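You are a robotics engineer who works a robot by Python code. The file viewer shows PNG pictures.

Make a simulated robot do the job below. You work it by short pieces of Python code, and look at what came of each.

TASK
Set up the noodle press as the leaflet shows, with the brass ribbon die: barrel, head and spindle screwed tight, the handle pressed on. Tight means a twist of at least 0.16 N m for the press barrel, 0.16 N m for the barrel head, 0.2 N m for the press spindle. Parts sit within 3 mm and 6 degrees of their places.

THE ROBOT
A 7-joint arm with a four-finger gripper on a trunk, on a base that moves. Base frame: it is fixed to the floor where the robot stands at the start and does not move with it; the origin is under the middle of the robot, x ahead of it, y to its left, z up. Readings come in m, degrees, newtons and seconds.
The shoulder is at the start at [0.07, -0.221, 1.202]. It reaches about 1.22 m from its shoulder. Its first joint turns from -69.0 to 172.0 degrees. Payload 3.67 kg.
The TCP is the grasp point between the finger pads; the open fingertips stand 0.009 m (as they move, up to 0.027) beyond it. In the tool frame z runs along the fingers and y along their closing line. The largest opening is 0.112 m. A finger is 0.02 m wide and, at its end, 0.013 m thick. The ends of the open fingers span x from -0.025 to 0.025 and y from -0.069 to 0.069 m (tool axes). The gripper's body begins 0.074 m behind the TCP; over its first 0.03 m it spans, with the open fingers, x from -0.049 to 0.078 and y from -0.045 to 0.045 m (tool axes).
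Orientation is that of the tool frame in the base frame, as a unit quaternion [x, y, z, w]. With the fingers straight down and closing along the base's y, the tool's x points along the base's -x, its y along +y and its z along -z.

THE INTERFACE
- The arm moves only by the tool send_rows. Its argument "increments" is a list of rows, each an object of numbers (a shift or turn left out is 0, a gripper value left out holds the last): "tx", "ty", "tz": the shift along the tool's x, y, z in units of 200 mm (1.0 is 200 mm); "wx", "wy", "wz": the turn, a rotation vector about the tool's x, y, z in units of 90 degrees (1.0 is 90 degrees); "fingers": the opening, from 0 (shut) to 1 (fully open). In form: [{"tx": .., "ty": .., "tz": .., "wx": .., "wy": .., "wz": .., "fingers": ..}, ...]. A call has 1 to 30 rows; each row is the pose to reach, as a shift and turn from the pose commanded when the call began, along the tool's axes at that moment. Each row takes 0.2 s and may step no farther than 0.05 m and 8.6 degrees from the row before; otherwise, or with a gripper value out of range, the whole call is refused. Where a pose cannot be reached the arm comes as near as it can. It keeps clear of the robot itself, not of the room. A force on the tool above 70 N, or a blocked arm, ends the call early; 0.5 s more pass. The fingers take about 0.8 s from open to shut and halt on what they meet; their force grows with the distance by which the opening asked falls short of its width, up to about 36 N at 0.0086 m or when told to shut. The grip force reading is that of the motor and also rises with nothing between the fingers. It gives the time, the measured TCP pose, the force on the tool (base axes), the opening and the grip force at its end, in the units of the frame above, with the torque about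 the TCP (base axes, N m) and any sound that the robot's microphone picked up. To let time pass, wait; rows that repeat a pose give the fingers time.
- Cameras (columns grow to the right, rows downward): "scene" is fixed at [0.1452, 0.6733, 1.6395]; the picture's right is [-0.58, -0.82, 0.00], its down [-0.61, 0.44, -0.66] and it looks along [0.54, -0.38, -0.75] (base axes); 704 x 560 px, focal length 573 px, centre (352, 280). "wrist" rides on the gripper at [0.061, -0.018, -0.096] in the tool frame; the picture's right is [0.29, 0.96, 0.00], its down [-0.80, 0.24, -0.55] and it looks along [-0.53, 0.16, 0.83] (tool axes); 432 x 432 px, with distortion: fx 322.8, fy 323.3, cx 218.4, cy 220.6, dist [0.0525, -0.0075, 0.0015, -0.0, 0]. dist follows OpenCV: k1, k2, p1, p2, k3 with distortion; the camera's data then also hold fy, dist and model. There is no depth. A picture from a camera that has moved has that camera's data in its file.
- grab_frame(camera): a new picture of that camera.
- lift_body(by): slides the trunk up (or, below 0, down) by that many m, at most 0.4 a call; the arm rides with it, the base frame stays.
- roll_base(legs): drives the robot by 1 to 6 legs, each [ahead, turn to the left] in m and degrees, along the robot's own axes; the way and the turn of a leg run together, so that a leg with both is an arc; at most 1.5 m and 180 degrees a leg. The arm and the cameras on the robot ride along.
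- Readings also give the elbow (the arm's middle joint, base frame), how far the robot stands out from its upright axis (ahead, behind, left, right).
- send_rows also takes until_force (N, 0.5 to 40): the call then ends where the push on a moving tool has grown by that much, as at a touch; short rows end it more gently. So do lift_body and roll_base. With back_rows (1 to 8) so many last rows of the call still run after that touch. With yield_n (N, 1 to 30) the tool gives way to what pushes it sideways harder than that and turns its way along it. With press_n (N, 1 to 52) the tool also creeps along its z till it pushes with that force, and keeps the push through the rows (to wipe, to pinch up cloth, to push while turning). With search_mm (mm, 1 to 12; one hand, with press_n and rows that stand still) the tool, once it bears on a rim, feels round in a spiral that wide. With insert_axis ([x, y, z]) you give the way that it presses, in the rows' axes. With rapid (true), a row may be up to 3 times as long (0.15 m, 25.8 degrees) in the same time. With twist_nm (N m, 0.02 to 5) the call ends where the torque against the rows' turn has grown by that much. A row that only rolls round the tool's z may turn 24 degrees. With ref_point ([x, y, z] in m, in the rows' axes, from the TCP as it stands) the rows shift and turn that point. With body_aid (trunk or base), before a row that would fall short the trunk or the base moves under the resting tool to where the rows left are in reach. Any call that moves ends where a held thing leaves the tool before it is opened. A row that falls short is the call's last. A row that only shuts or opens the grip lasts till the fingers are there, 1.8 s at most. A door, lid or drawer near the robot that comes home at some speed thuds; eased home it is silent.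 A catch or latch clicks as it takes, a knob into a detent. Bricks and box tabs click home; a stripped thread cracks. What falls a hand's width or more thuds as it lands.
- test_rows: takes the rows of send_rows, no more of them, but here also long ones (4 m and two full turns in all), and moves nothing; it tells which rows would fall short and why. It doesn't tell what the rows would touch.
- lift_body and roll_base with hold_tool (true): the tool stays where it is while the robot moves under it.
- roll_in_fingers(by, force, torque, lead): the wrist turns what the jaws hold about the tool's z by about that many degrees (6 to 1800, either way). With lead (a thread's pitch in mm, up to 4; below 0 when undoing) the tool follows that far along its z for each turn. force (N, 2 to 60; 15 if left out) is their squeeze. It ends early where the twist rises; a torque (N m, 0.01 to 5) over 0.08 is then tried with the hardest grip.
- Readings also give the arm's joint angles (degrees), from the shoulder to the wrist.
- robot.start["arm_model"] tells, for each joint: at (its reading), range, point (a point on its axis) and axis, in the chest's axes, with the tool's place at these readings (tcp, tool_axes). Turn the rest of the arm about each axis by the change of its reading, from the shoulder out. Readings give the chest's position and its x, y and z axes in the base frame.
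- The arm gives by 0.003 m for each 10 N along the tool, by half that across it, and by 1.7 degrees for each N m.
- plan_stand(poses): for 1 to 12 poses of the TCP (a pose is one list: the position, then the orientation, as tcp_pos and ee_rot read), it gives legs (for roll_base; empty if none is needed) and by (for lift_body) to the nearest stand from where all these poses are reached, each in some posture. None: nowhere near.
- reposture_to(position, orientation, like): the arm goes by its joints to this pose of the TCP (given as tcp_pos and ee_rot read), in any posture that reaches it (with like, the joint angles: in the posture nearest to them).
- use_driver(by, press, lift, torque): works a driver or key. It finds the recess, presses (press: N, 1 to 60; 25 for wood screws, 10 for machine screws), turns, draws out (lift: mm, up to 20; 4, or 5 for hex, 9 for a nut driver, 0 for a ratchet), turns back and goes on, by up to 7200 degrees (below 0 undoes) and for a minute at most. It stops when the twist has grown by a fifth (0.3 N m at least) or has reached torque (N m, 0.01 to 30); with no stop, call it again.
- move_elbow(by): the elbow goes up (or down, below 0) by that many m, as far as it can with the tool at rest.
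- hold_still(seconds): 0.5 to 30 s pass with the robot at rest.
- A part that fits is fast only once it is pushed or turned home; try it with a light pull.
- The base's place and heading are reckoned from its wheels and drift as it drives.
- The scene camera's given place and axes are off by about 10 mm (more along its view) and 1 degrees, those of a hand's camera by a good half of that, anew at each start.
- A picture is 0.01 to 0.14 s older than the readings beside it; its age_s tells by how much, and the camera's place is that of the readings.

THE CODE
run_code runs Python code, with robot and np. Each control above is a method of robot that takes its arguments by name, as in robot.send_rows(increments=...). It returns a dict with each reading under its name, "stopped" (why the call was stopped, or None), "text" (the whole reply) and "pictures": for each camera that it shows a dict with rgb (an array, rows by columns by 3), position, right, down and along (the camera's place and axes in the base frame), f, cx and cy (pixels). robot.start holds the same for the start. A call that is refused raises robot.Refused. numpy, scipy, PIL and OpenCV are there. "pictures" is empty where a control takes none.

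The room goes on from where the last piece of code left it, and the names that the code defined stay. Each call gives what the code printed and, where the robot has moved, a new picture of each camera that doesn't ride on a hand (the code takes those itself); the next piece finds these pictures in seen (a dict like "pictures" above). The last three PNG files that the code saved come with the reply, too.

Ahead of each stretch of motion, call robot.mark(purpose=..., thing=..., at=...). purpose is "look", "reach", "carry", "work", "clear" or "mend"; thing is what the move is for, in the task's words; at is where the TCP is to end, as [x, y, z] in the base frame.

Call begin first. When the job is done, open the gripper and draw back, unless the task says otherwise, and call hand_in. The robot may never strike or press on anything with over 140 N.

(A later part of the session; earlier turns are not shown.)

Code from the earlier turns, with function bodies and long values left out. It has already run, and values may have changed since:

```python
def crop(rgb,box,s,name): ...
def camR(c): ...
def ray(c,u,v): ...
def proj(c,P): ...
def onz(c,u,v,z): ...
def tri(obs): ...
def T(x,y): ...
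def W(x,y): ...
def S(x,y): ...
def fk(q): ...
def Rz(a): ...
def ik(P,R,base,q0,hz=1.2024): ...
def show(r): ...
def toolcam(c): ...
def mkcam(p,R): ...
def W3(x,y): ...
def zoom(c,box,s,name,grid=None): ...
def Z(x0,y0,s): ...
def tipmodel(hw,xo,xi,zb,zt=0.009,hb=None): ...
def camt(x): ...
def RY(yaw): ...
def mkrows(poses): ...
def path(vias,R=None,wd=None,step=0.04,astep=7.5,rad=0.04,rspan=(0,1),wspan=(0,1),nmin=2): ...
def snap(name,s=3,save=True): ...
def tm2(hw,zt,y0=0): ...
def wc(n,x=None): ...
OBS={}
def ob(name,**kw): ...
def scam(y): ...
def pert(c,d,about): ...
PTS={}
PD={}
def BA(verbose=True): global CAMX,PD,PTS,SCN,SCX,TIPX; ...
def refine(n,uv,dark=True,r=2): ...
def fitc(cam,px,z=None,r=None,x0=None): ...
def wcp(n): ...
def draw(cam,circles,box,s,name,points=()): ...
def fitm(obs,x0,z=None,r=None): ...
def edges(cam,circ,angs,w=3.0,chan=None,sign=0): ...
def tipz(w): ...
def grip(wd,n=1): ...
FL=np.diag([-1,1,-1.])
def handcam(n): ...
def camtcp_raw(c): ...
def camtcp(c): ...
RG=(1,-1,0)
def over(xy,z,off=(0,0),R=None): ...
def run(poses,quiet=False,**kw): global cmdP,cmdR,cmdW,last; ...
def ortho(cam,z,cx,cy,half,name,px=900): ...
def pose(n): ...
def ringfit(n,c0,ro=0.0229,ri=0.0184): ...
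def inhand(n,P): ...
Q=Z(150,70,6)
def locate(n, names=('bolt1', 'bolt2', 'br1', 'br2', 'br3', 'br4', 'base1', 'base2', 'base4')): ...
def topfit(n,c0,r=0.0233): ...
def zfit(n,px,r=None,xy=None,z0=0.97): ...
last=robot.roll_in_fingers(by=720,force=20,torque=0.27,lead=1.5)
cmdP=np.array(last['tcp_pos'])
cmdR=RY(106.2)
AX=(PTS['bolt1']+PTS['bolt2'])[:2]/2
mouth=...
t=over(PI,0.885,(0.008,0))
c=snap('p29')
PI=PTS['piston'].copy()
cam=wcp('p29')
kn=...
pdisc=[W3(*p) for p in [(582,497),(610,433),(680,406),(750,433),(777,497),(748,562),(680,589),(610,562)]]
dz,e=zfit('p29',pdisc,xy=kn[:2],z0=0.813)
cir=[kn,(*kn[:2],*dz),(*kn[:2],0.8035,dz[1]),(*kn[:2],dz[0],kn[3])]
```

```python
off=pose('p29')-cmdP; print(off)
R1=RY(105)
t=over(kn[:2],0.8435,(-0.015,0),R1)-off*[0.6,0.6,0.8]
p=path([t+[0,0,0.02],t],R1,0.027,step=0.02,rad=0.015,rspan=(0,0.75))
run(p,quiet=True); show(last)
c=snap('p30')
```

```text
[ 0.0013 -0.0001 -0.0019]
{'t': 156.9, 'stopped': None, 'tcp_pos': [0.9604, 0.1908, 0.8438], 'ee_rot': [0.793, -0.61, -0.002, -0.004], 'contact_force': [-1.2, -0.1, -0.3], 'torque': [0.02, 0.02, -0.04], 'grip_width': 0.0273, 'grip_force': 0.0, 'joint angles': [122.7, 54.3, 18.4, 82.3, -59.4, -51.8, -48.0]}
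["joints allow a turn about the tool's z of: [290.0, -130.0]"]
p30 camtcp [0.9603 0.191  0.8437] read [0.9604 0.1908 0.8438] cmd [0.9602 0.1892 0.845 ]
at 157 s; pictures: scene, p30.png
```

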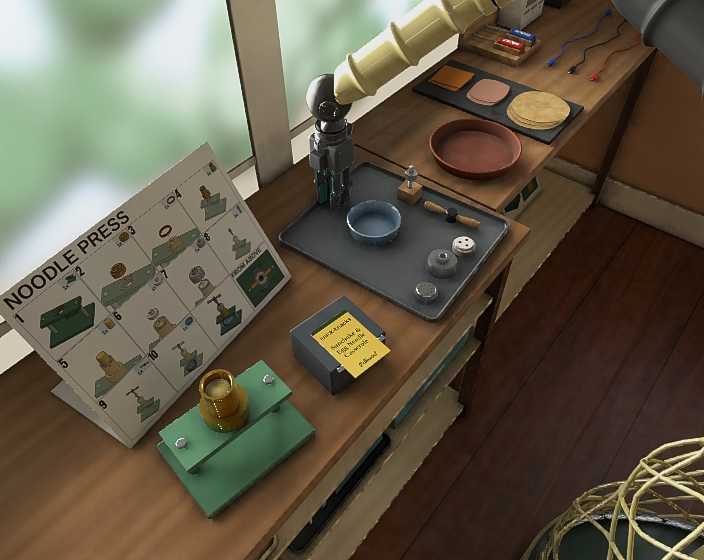

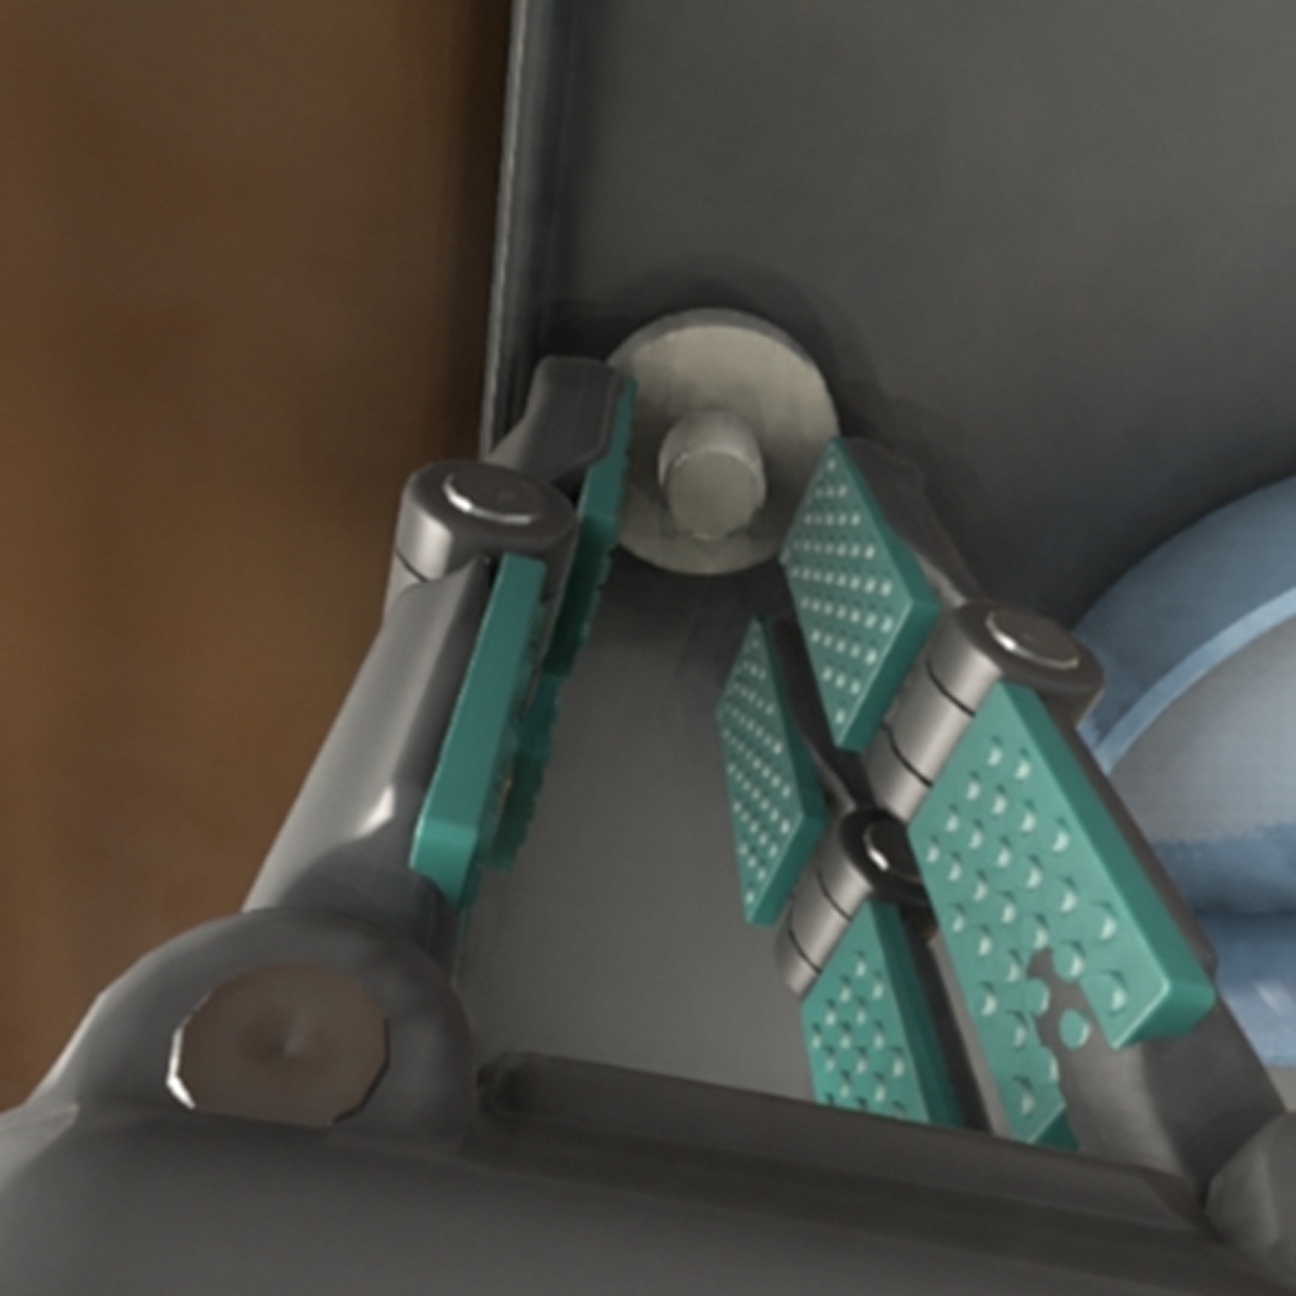

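```python
hc=handcam('p30'); print(onz(hc,*W3(714,493),-0.0172))
pd_=[W3(*p) for p in [(640,345),(680,325),(720,322),(770,335),(815,378),(837,430),(770,555),(712,574),(660,562),(625,535)]]
print(fitc(hc,pd_,z=-0.029)[0],fitc(hc,pd_,z=-0.031)[0])
run(grip(0.008))
c=snap('p31')
```

```text
[-0.0164 -0.0007 -0.0172]
[-0.0168 -0.0008 -0.029   0.0183] [-0.0161 -0.0005 -0.031   0.0185]
{'t': 157.8, 'stopped': None, 'tcp_pos': [0.9595, 0.1921, 0.8442], 'ee_rot': [0.793, -0.61, -0.003, -0.004], 'contact_force': [0.1, -1.3, -0.1], 'torque': [0.0, 0.0, 0.0], 'grip_width': 0.0142, 'grip_force': 21.4, 'joint angles': [122.6, 54.3, 18.4, 82.2, -59.3, -51.9, -48.1]}
['mean force: [-0.13, -0.09, 0.24]', "joints allow a turn about the tool's z of: [290.0, -130.0]"]
cmd [0.9602 0.1892 0.845 ]
p31 camtcp [0.9599 0.1916 0.844 ] read [0.9595 0.1921 0.8442] cmd [0.9602 0.1892 0.845 ]
at 158 s; pictures: scene, p31.png
```

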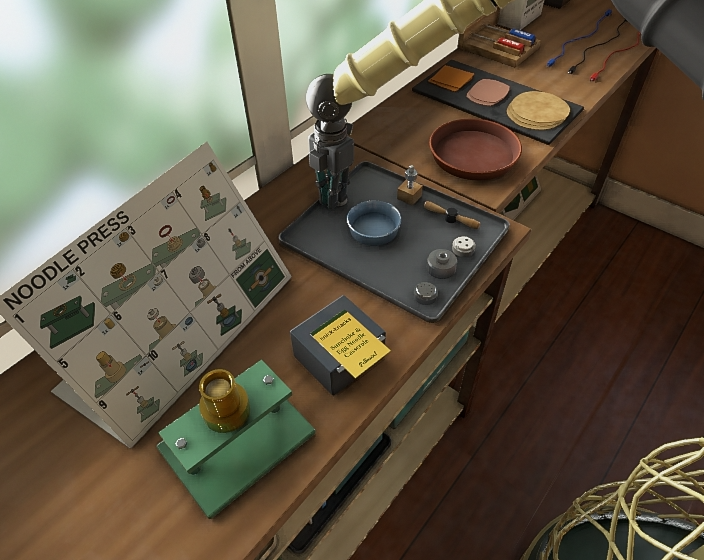

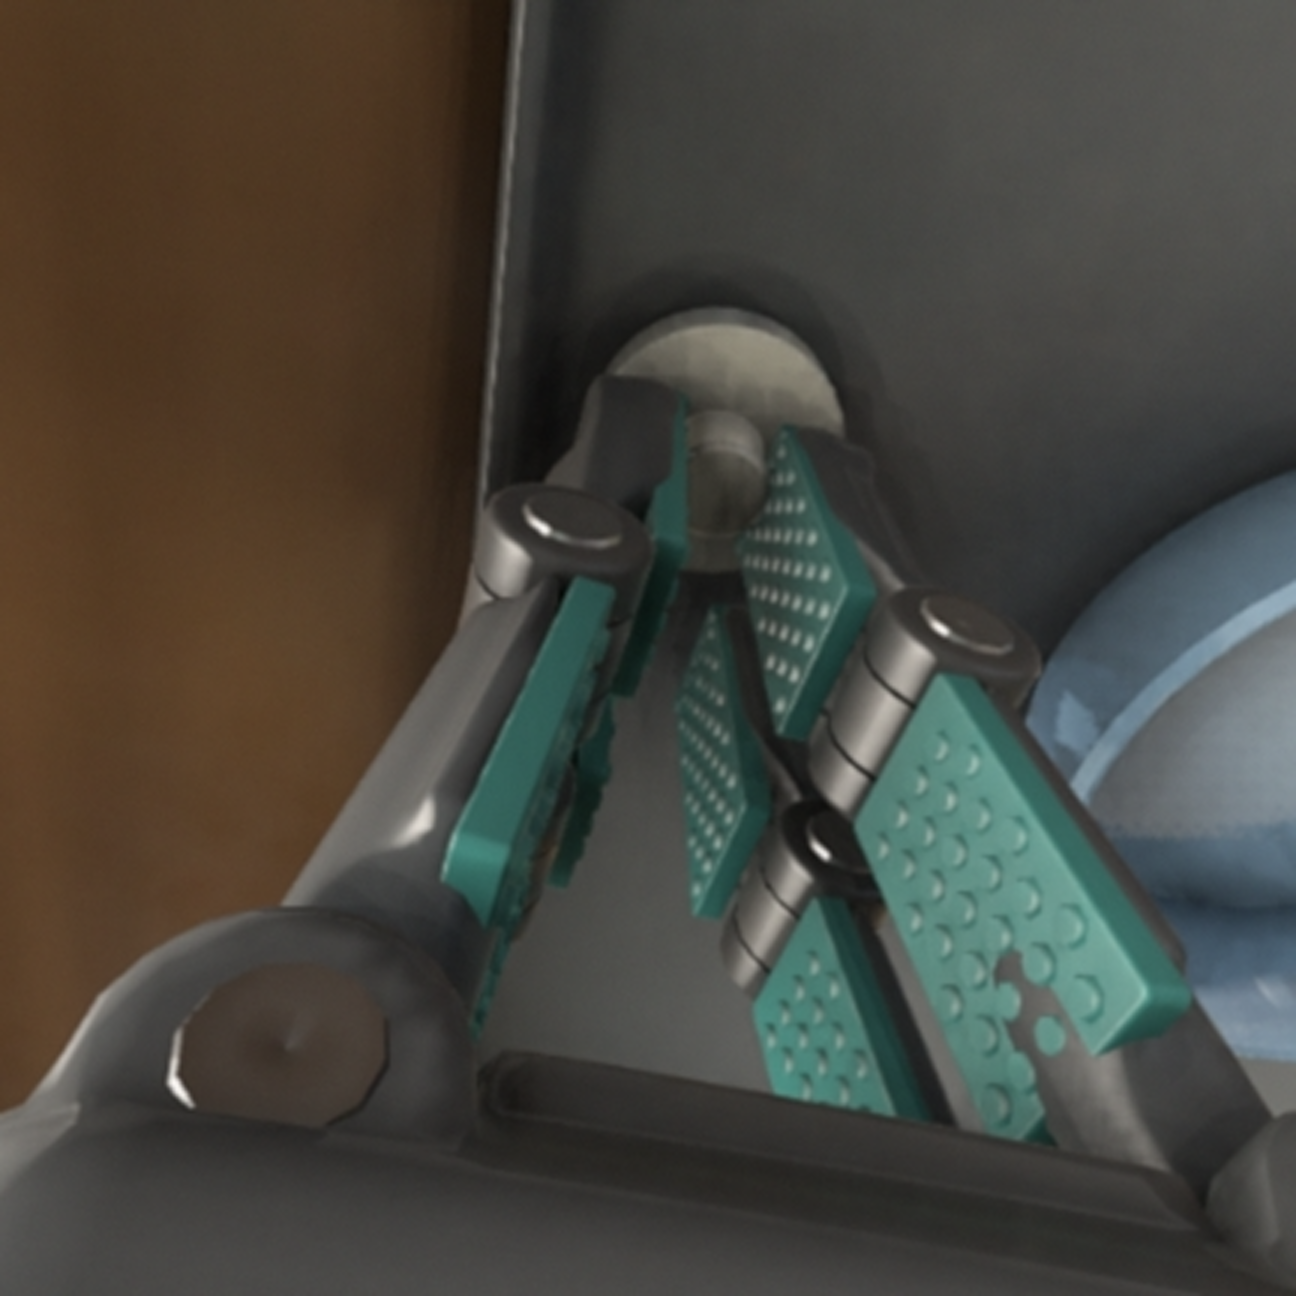

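```python
t=over(AX,1.019,(-0.0168,0))
robot.mark(purpose='carry',thing='piston',at=[t[0],t[1],0.998])
run(path([cmdP+[-0.005,0.005,0.12],[0.78,0.34,1.04],t+[0,0,0.03],t],rad=0.06))
c=snap('p32')
```

```text
{'t': 163.0, 'stopped': None, 'tcp_pos': [0.5709, 0.6251, 1.0186], 'ee_rot': [0.793, -0.61, -0.002, -0.004], 'contact_force': [-0.3, 0.1, -0.5], 'torque': [-0.04, 0.0, -0.03], 'grip_width': 0.0142, 'grip_force': 21.2, 'joint angles': [124.5, 13.2, 37.2, 84.4, -44.9, -58.1, -11.8]}
["joints allow a turn about the tool's z of: [200.0, -170.0]"]
cmd [0.57   0.6266 1.019 ]
p32 camtcp [0.5706 0.6264 1.0186] read [0.5709 0.6251 1.0186] cmd [0.57   0.6266 1.019 ]
at 163 s; pictures: scene, p32.png
```

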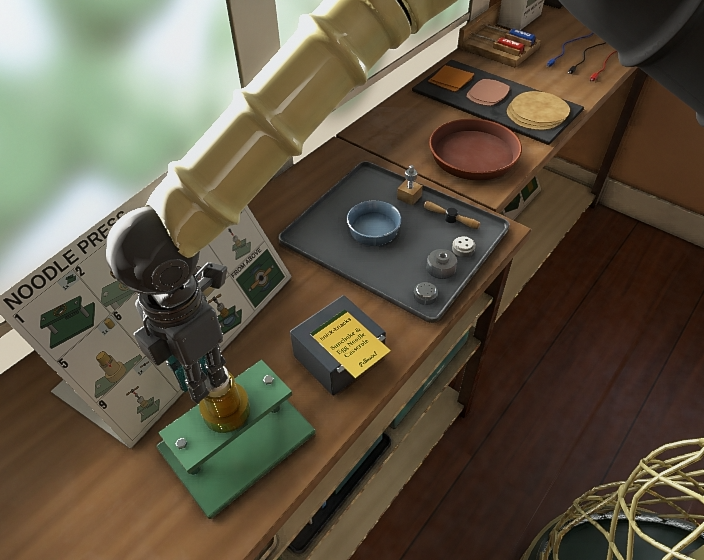

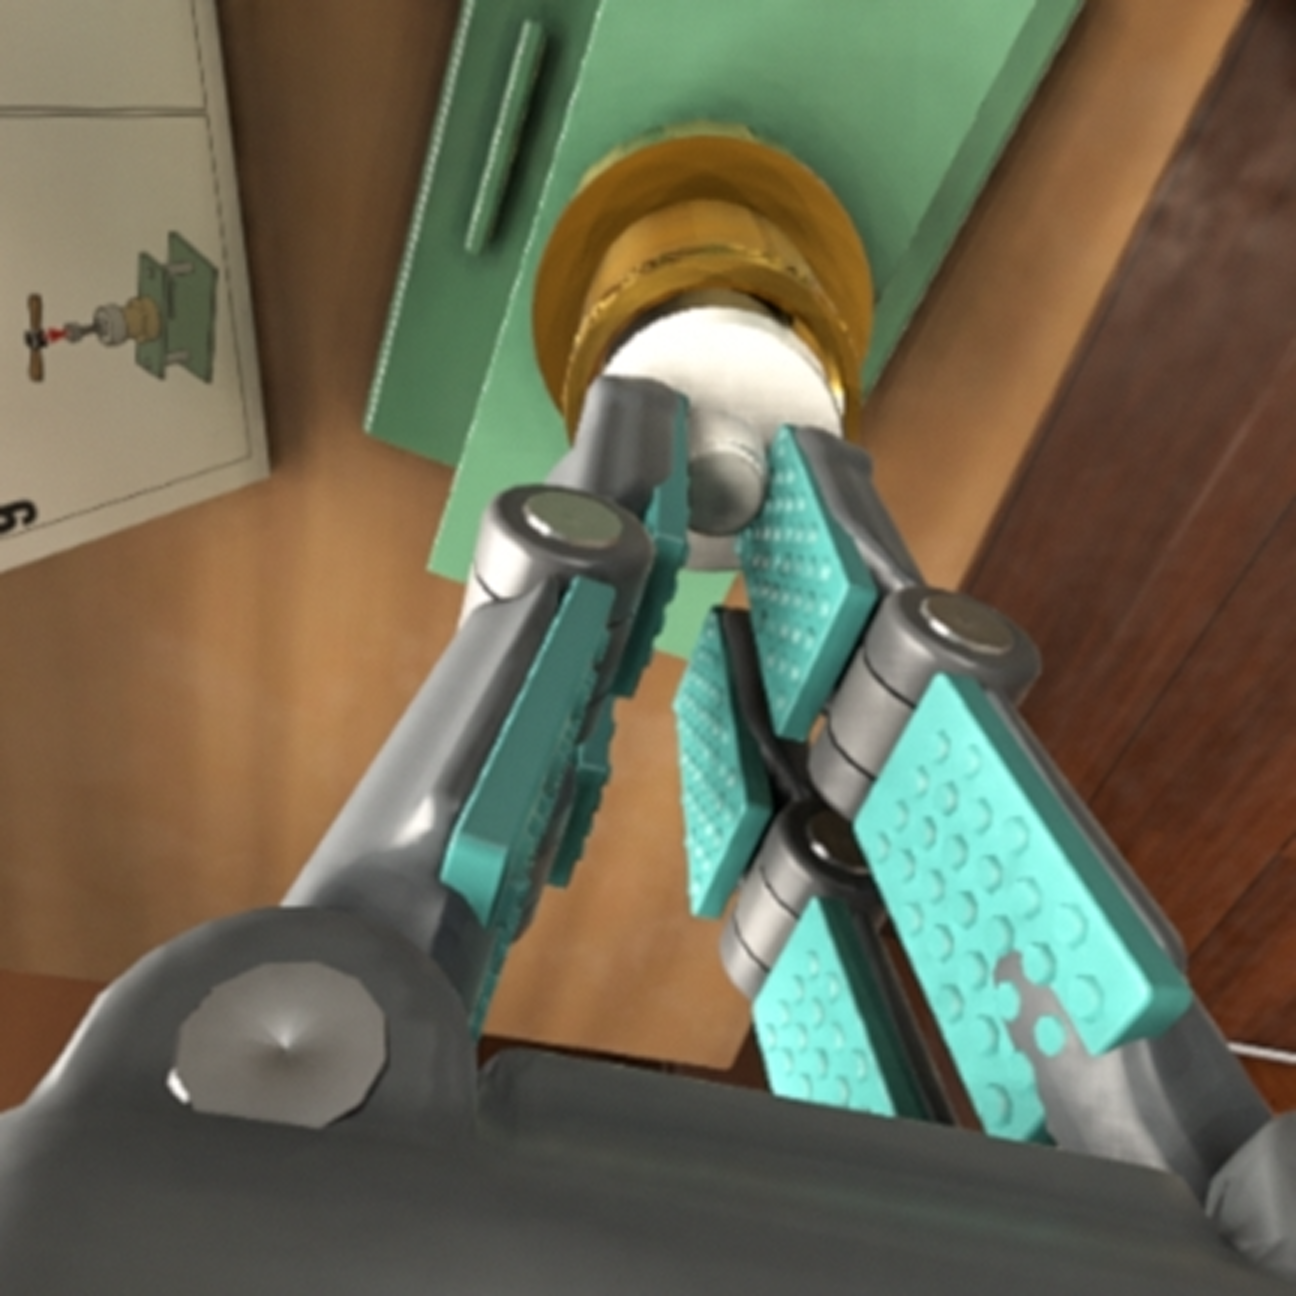

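```python
hc=handcam('p32')
ob('br4',p32=W3(428,569)); ob('base3',p32=W3(365,432),sc=S(100,632)); ob('stopL',p32=W3(475,251)); ob('stopR',p32=W3(534,23))
a=inhand('p32',[*AX,0.9705]); f_=inhand('p32',[*AX,0.921]); print(a,f_)
c2=np.array([*f_,0.034])
for it in range(3):
    pf=edges(hc,c2,np.r_[np.arange(95,135,6),np.arange(205,265,6)],w=3,chan=RG,sign=-1); c2,e=fitc(hc,pf,z=f_[2],x0=c2)
print('flange',c2,e)
h31=handcam('p31'); c1=np.array([-0.0168,0,-0.030,0.0184])
for it in range(3):
    pb=edges(h31,c1,np.r_[np.arange(100,215,7),-20,-10],w=2); c1,e=fitc(h31,pb,z=-0.030,r=0.0184,x0=c1)
print('disc',c1,e)
draw(hc,[c1,(*a,0.0232),(*a,0.0190),c2,(c1[0],c1[1],-0.039,0.0184)],np.array([170,35,300,200]),8,'a.png')
```

```text
[-0.017   0.0006 -0.048 ] [-0.0175  0.0008 -0.0975]
flange [-0.0161  0.0009 -0.0975  0.0341] [-0.18  0.01 -0.05  0.01  0.13  0.07  0.07 -0.12  0.02 -0.08 -0.08 -0.03 -0.04  0.17  0.12  0.01 -0.05]
disc [-0.0165  0.0004 -0.03    0.0184] [ 0.43  0.01 -0.14 -0.05 -0.08  0.12  0.2  -0.02  0.02 -0.02  0.01  0.09  0.12  0.11  0.11  0.75 -0.14]
at 163 s; pictures: a.png
```

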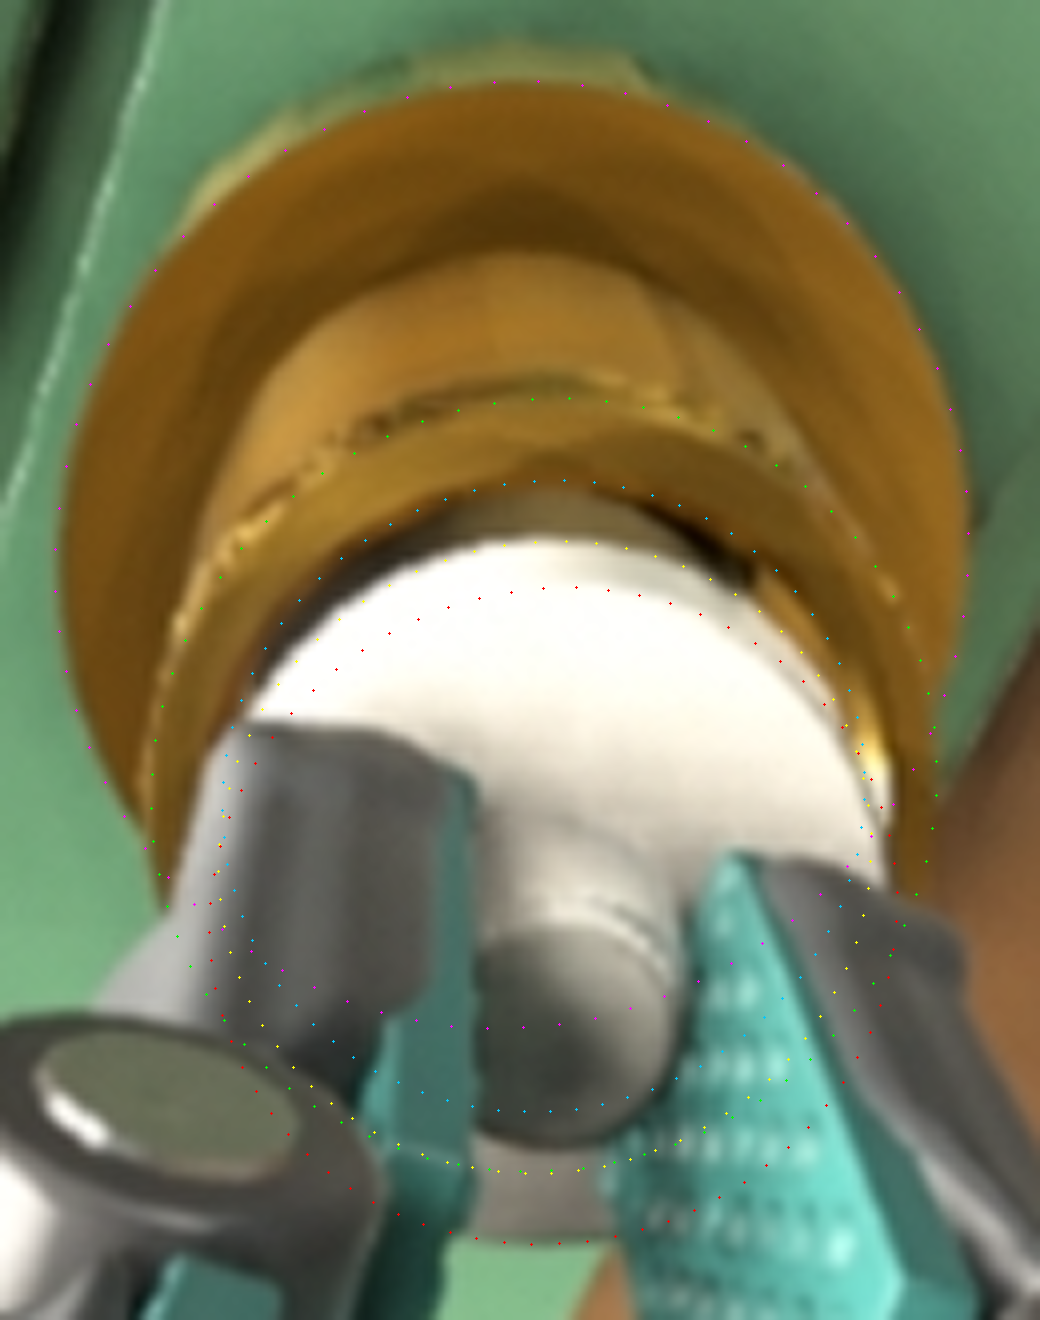

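```python
d=cmdR@FL@np.array([0.0004,0.0005,0]); p0_=cmdP.copy()
r=run([(p0_+d+[0,0,-dz],cmdR,None) for dz in (0.003,0.006,0.009,0.012,0.015,0.018,0.0205,0.0225)],until_force=5)
c=snap('p33',save=False); zoom(c,(170,35,300,220),7,'a.png')
```

```text
{'t': 165.4, 'stopped': "stopped in row 8: the force on the tool changed by as much as was asked; the commanded pose now lies on the row's line, as far along as the tool got", 'tcp_pos': [0.5698, 0.6256, 0.9977], 'ee_rot': [0.793, -0.61, -0.003, -0.003], 'contact_force': [-1.7, -0.9, 0.1], 'torque': [-0.02, 0.03, -0.04], 'grip_width': 0.0142, 'grip_force': 20.8, 'joint angles': [123.3, 12.7, 36.5, 84.3, -45.2, -56.6, -11.7]}
["joints allow a turn about the tool's z of: [200.0, -170.0]", "stopped in row 8: the force on the tool changed by as much as was asked; the commanded pose now lies on the row's line, as far along as the tool got"]
cmd [0.5694 0.6268 0.9977]
p33 camtcp [0.5701 0.6269 0.9977] read [0.5698 0.6256 0.9977] cmd [0.5694 0.6268 0.9977]
at 165 s; pictures: scene, a.png
```

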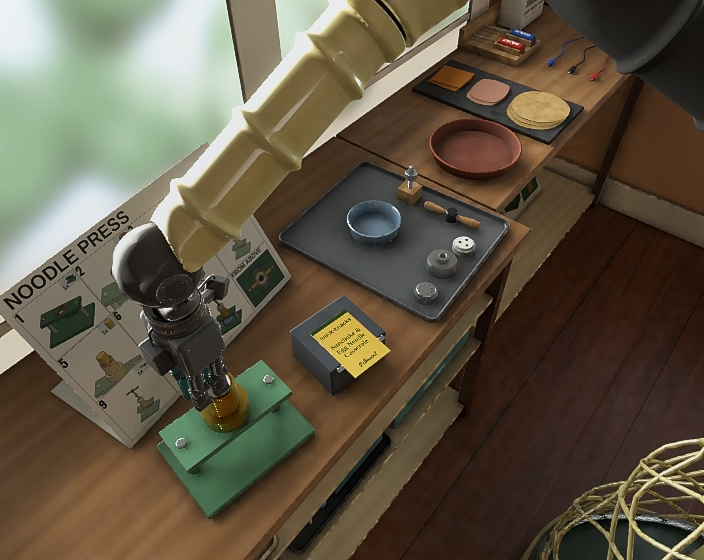

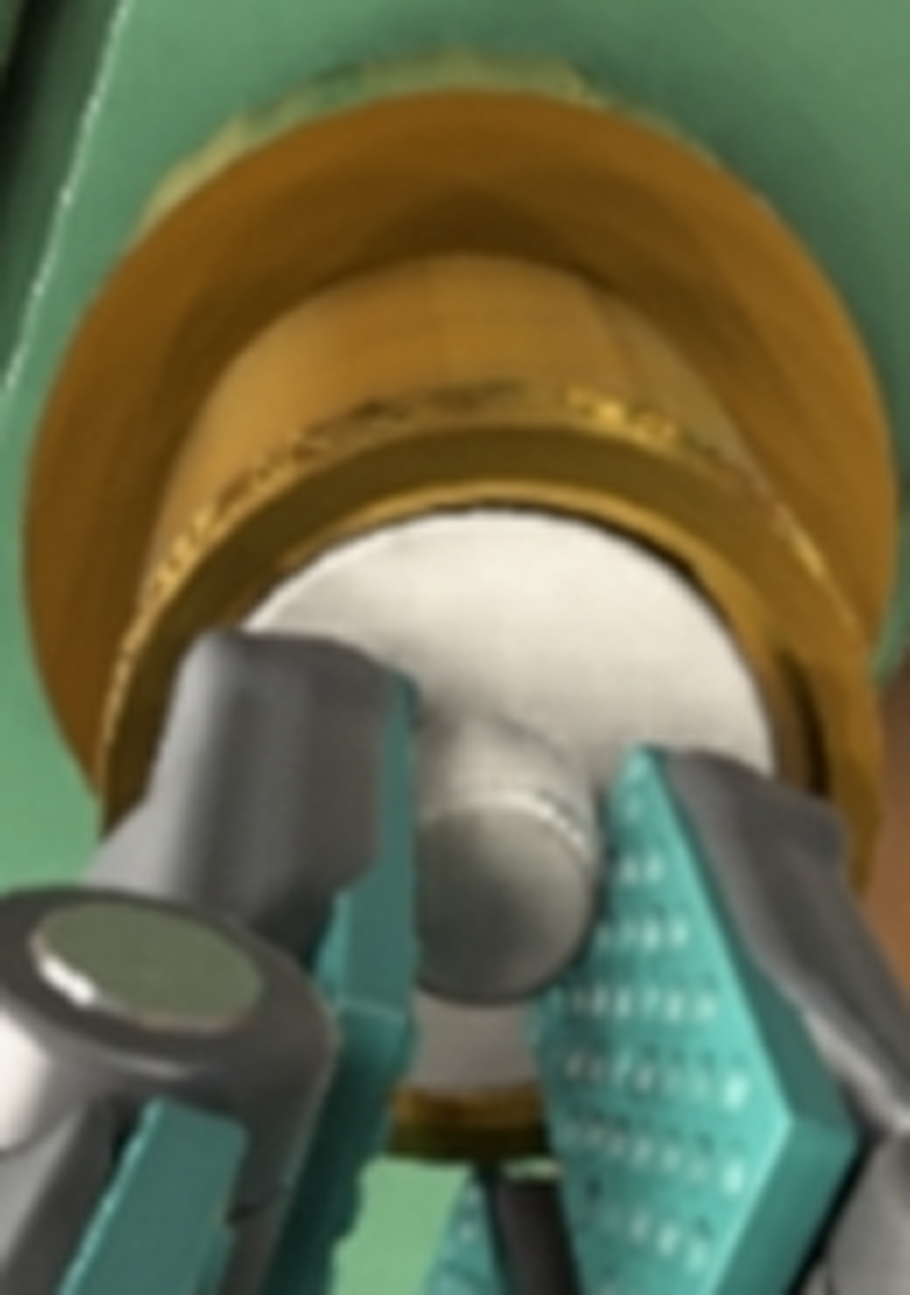

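```python
robot.mark(purpose='clear',thing='piston',at=[0.569,0.627,1.03])
run([(cmdP+[0,0,0.001],cmdR,0.022),(cmdP+[0,0,0.002],cmdR,0.03),(cmdP+[0,0,0.008],cmdR,0.045),(cmdP+[0,0,0.02],cmdR,0.06)],quiet=True)
c=snap('p34',save=False); zoom(c,(160,25,310,220),7,'a.png')
HD=PTS['head'].copy(); print(HD)
robot.mark(purpose='reach',thing='barrel head',at=[HD[0],HD[1],0.84])
t=np.array([HD[0],HD[1],0.905])
run(path([cmdP+[0.003,-0.02,0.03],t+[-0.003,0.02,0.08],t],RY(110),0.076,rad=0.06))
c=snap('p35')
```

```text
p34 camtcp [0.5705 0.6279 1.0163] read [0.5712 0.6279 1.0162] cmd [0.5694 0.6268 1.0177]
[0.6792 0.1158 0.8421]
{'t': 171.2, 'stopped': None, 'tcp_pos': [0.6796, 0.1166, 0.9009], 'ee_rot': [0.818, -0.576, -0.003, -0.003], 'contact_force': [0.7, 0.9, 0.4], 'torque': [0.01, -0.01, 0.02], 'grip_width': 0.0758, 'grip_force': 0.0, 'joint angles': [156.1, 53.6, -7.2, 127.6, -79.3, -43.3, -19.5]}
["joints allow a turn about the tool's z of: [320.0, -150.0]"]
cmd [0.6792 0.1158 0.905 ]
p35 camtcp [0.6794 0.1167 0.9025] read [0.6796 0.1166 0.9009] cmd [0.6792 0.1158 0.905 ]
at 171 s; pictures: scene, a.png, p35.png
```

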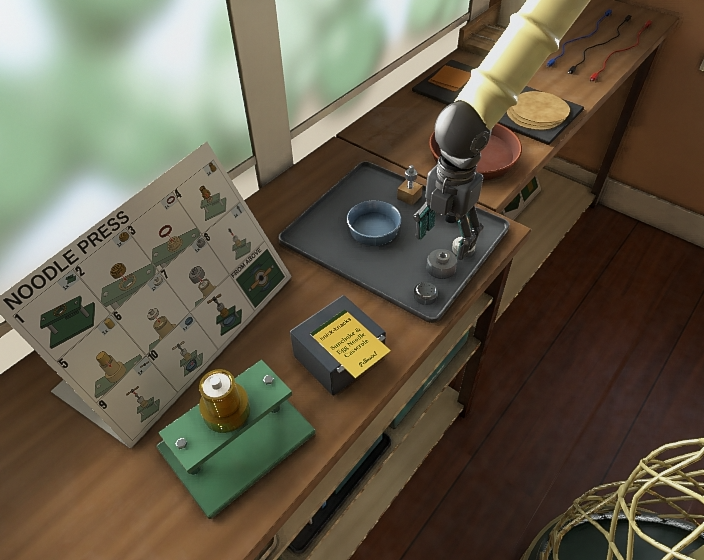

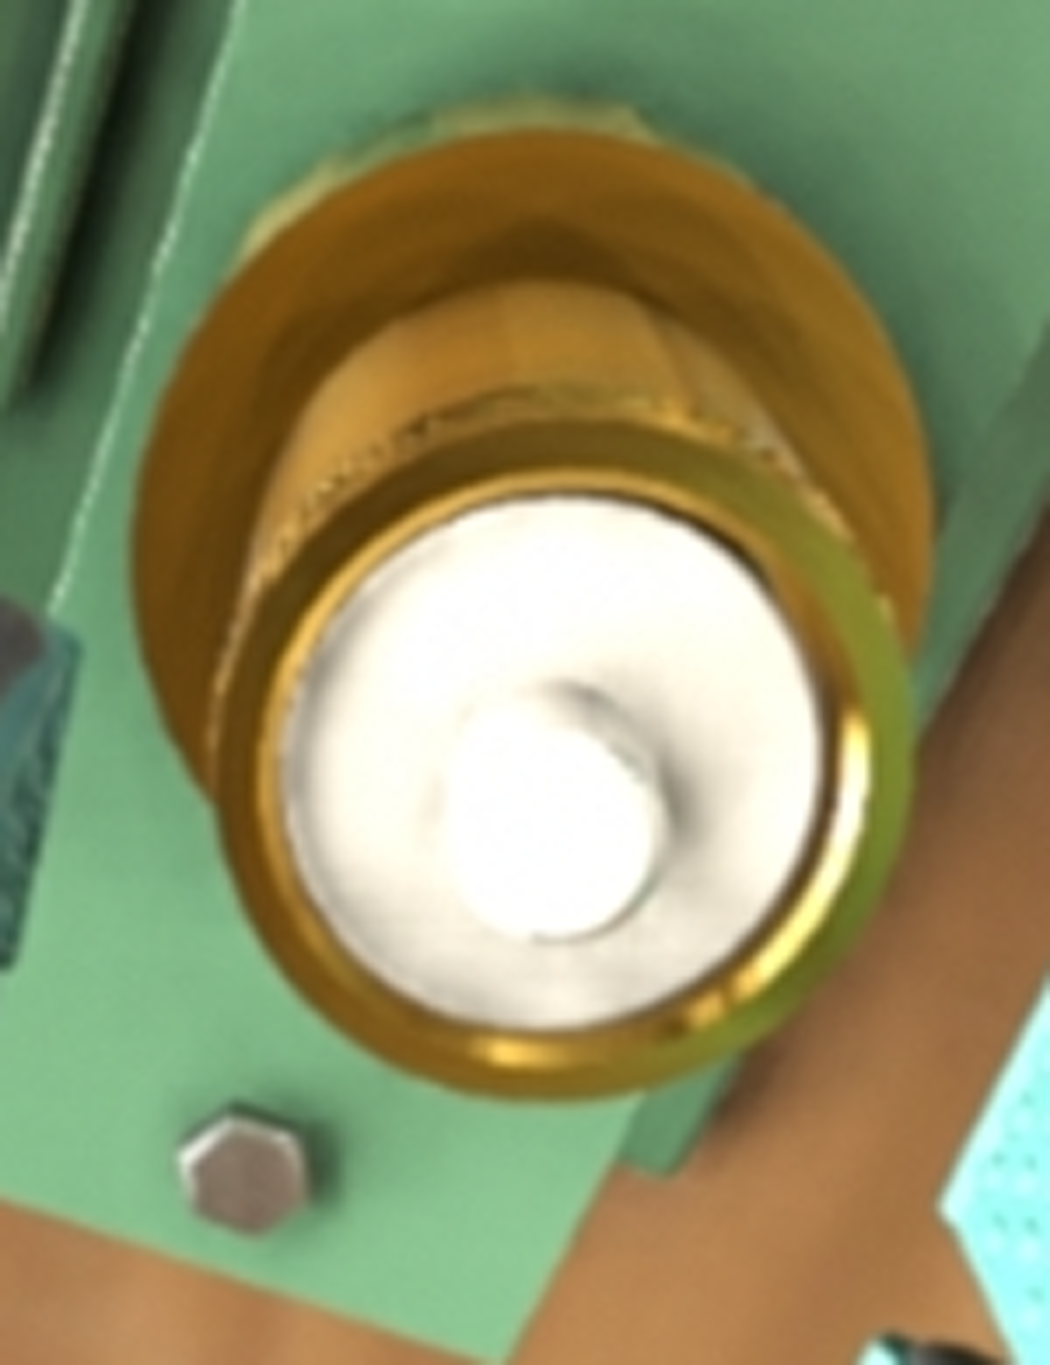

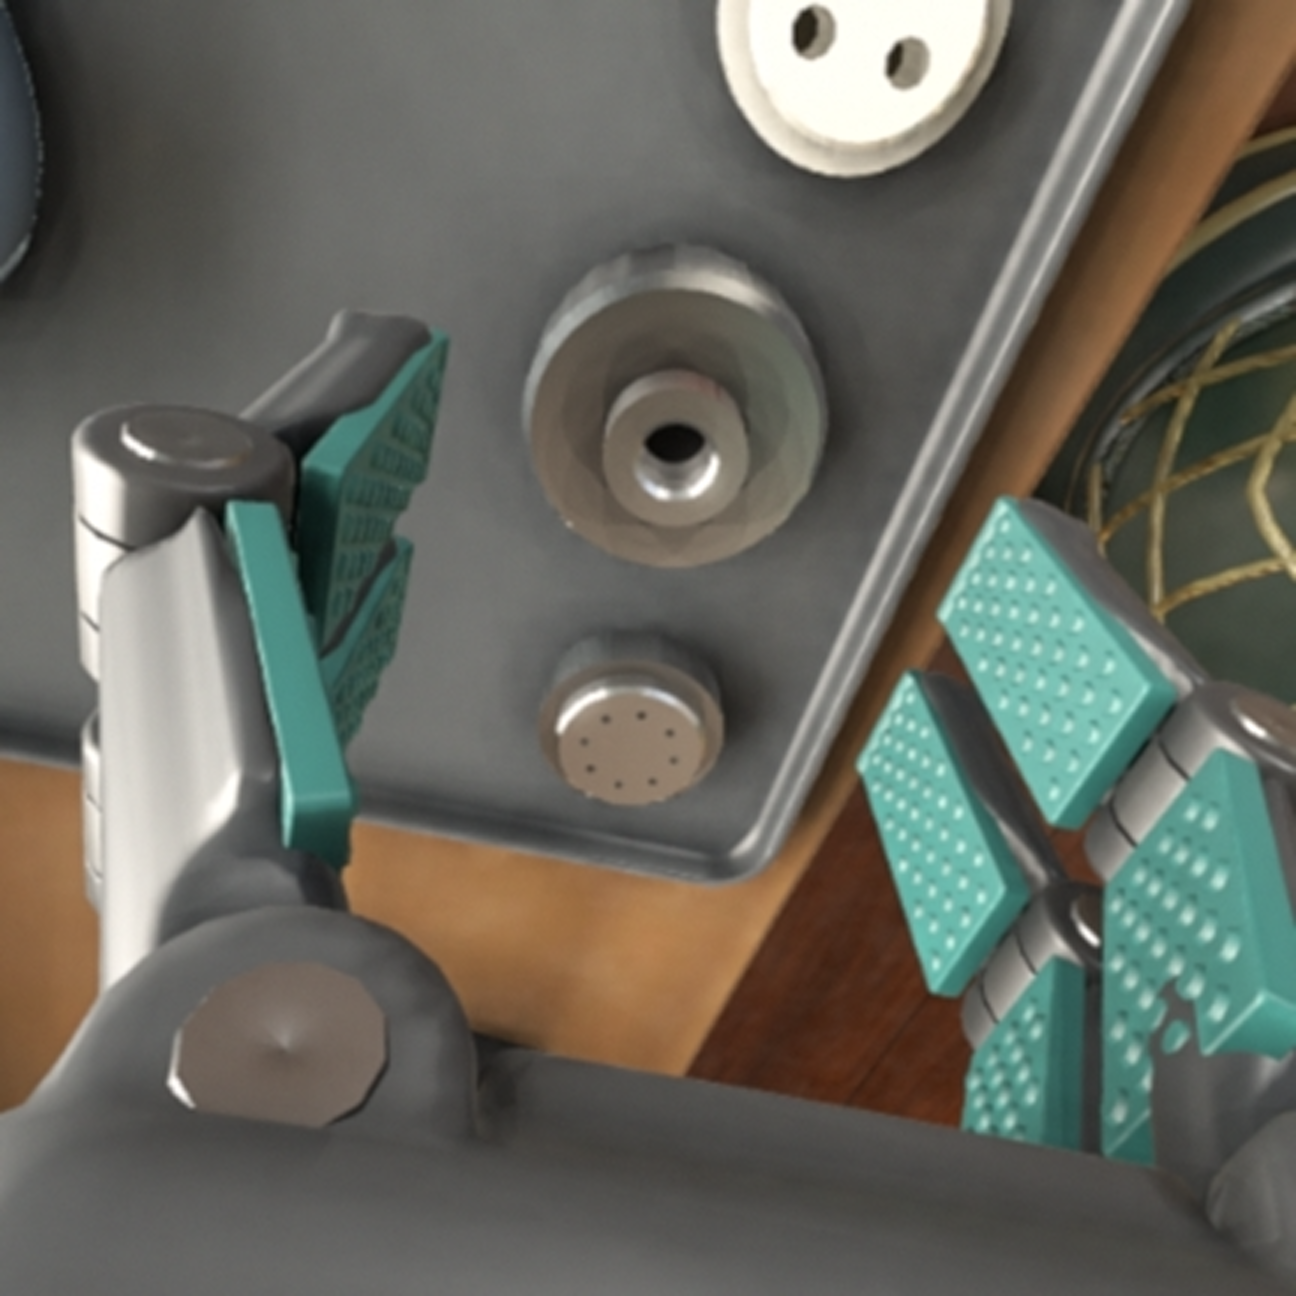

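```python
Q4=Z(160,25,7); cam=wcp('p34')
pm=[Q4(*p) for p in [(213,780),(260,600),(400,462),(570,415),(740,465),(870,600),(914,760),(865,940),(720,1065),(560,1105),(390,1065),(260,940)]]
m_,e=fitc(cam,pm,z=0.971); print(m_,e.std())
print(zfit('p34',[Q4(*p) for p in [(280,770),(330,610),(440,520),(565,497),(700,540),(790,640),(822,760),(770,920),(660,1010),(550,1030),(420,1000),(320,910)]],xy=m_[:2],z0=0.967))
cam=wcp('p35')
pbo=[W3(*p) for p in [(603,458),(625,410),(675,391),(727,410),(749,458),(727,507),(675,527),(625,507)]]
b_,e=fitc(cam,pbo,z=0.842); print(b_,e)
ob('head',p35=tuple(proj(cam,b_[:3])[0])); ob('steel',p35=W3(630,751))
BA(False); HD=PTS['head'].copy(); print(HD,PD['p35']*1000)
cam=wcp('p35'); b_,e=fitc(cam,pbo,z=HD[2]); print(b_)
pb=[W3(*p) for p in [(528,428),(570,330),(675,291),(780,330),(823,428),(780,527),(675,568),(572,527)]]
hz,e=zfit('p35',pb,xy=b_[:2],z0=0.832); print(hz,e)
cir=[b_,(*b_[:2],*hz),(*b_[:2],0.8035,0.030),(*b_[:2],hz[0]-0.002,0.030),(*b_[:3],0.0075),(*b_[:2],HD[2]-0.002,0.0056)]
draw(cam,cir,np.array([165,72,285,197]),8,'a.png'); draw(SCN,cir,np.array([420,242,464,286]),20,'b.png')
```

```text
[0.5734 0.6107 0.971  0.0232] 0.25959771228233547
(array([0.9687, 0.0183]), np.float64(0.5439241411434198))
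[0.681  0.1149 0.842  0.0128] [ 0.14  0.08 -0.15 -0.06  0.12  0.03 -0.06 -0.11]
cost 55.7 cam [ 4.1309 -5.3931 -5.3251] [-0.1766 -0.1709  0.1544] sd [0.4019 0.2961 0.8539] 
scene [-13.1658   1.0031   1.29  ] [ 0.418  -0.5448  1.9871] tip [ 24.8729   5.2345 -34.8867  58.0164  56.012    9.0478]
[0.6801 0.1153 0.8397] [-0.1632 -0.2667 -0.1448 -0.3827  0.0243  0.1048]
[0.6802 0.1153 0.8397 0.0129]
[0.8297 0.0272] 0.30766031071119343
at 171 s; pictures: a.png, b.png
```

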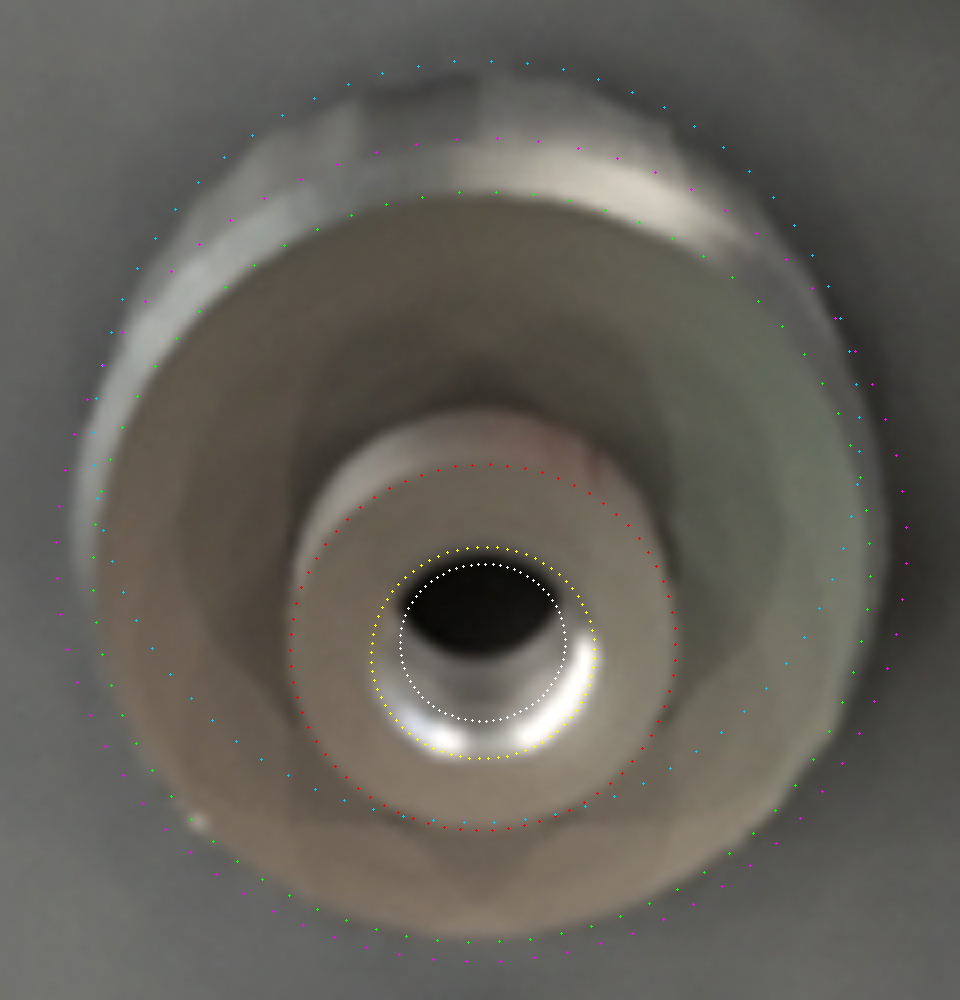

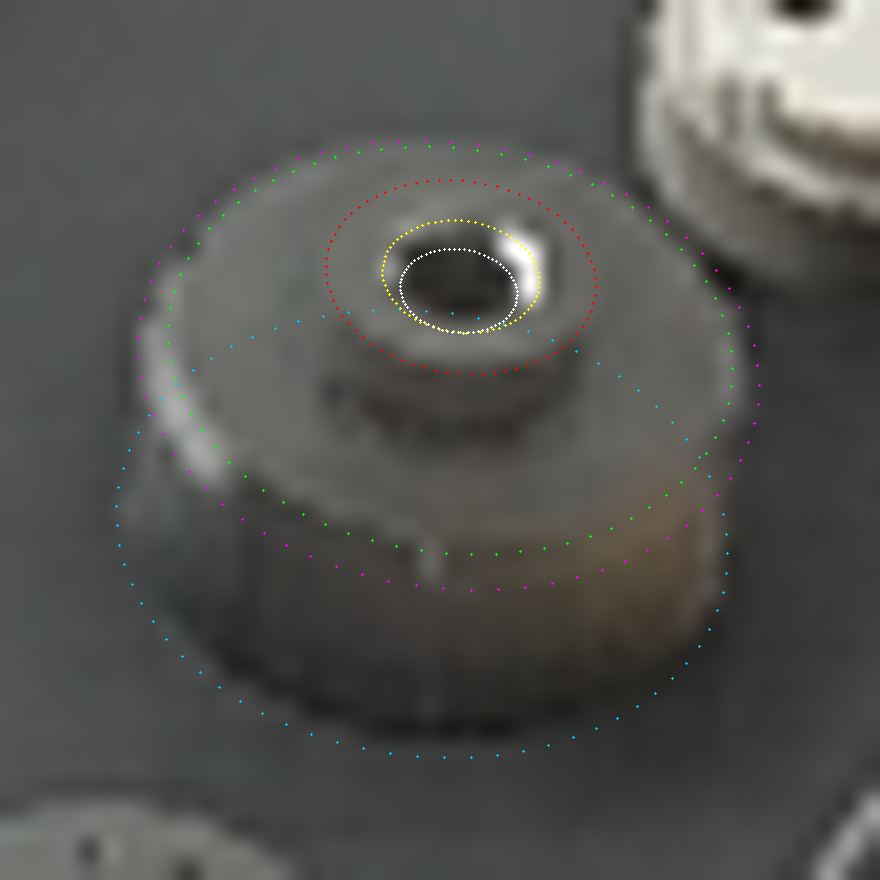

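```python
off=pose('p35')-cmdP; print(off)
t=np.array([b_[0],b_[1],0.8385])-off*[0.7,0.7,0.8]
p=path([t],step=0.025)
run(p+[(p[-1][0],p[-1][1],0.046)])
c=snap('p36')
```

```text
[-0.      0.0006 -0.0027]
{'t': 173.0, 'stopped': None, 'tcp_pos': [0.6794, 0.1168, 0.8369], 'ee_rot': [0.818, -0.576, -0.003, -0.003], 'contact_force': [0.3, 0.1, 0.7], 'torque': [-0.03, 0.02, -0.05], 'grip_width': 0.0561, 'grip_force': 36.2, 'joint angles': [145.7, 53.9, -4.4, 125.7, -86.5, -38.2, -14.0]}
["joints allow a turn about the tool's z of: [330.0, -150.0]"]
cmd [0.6802 0.1149 0.8406]
p36 camtcp [0.6798 0.1168 0.8383] read [0.6794 0.1168 0.8369] cmd [0.6802 0.1149 0.8406]
at 173 s; pictures: scene, p36.png
```

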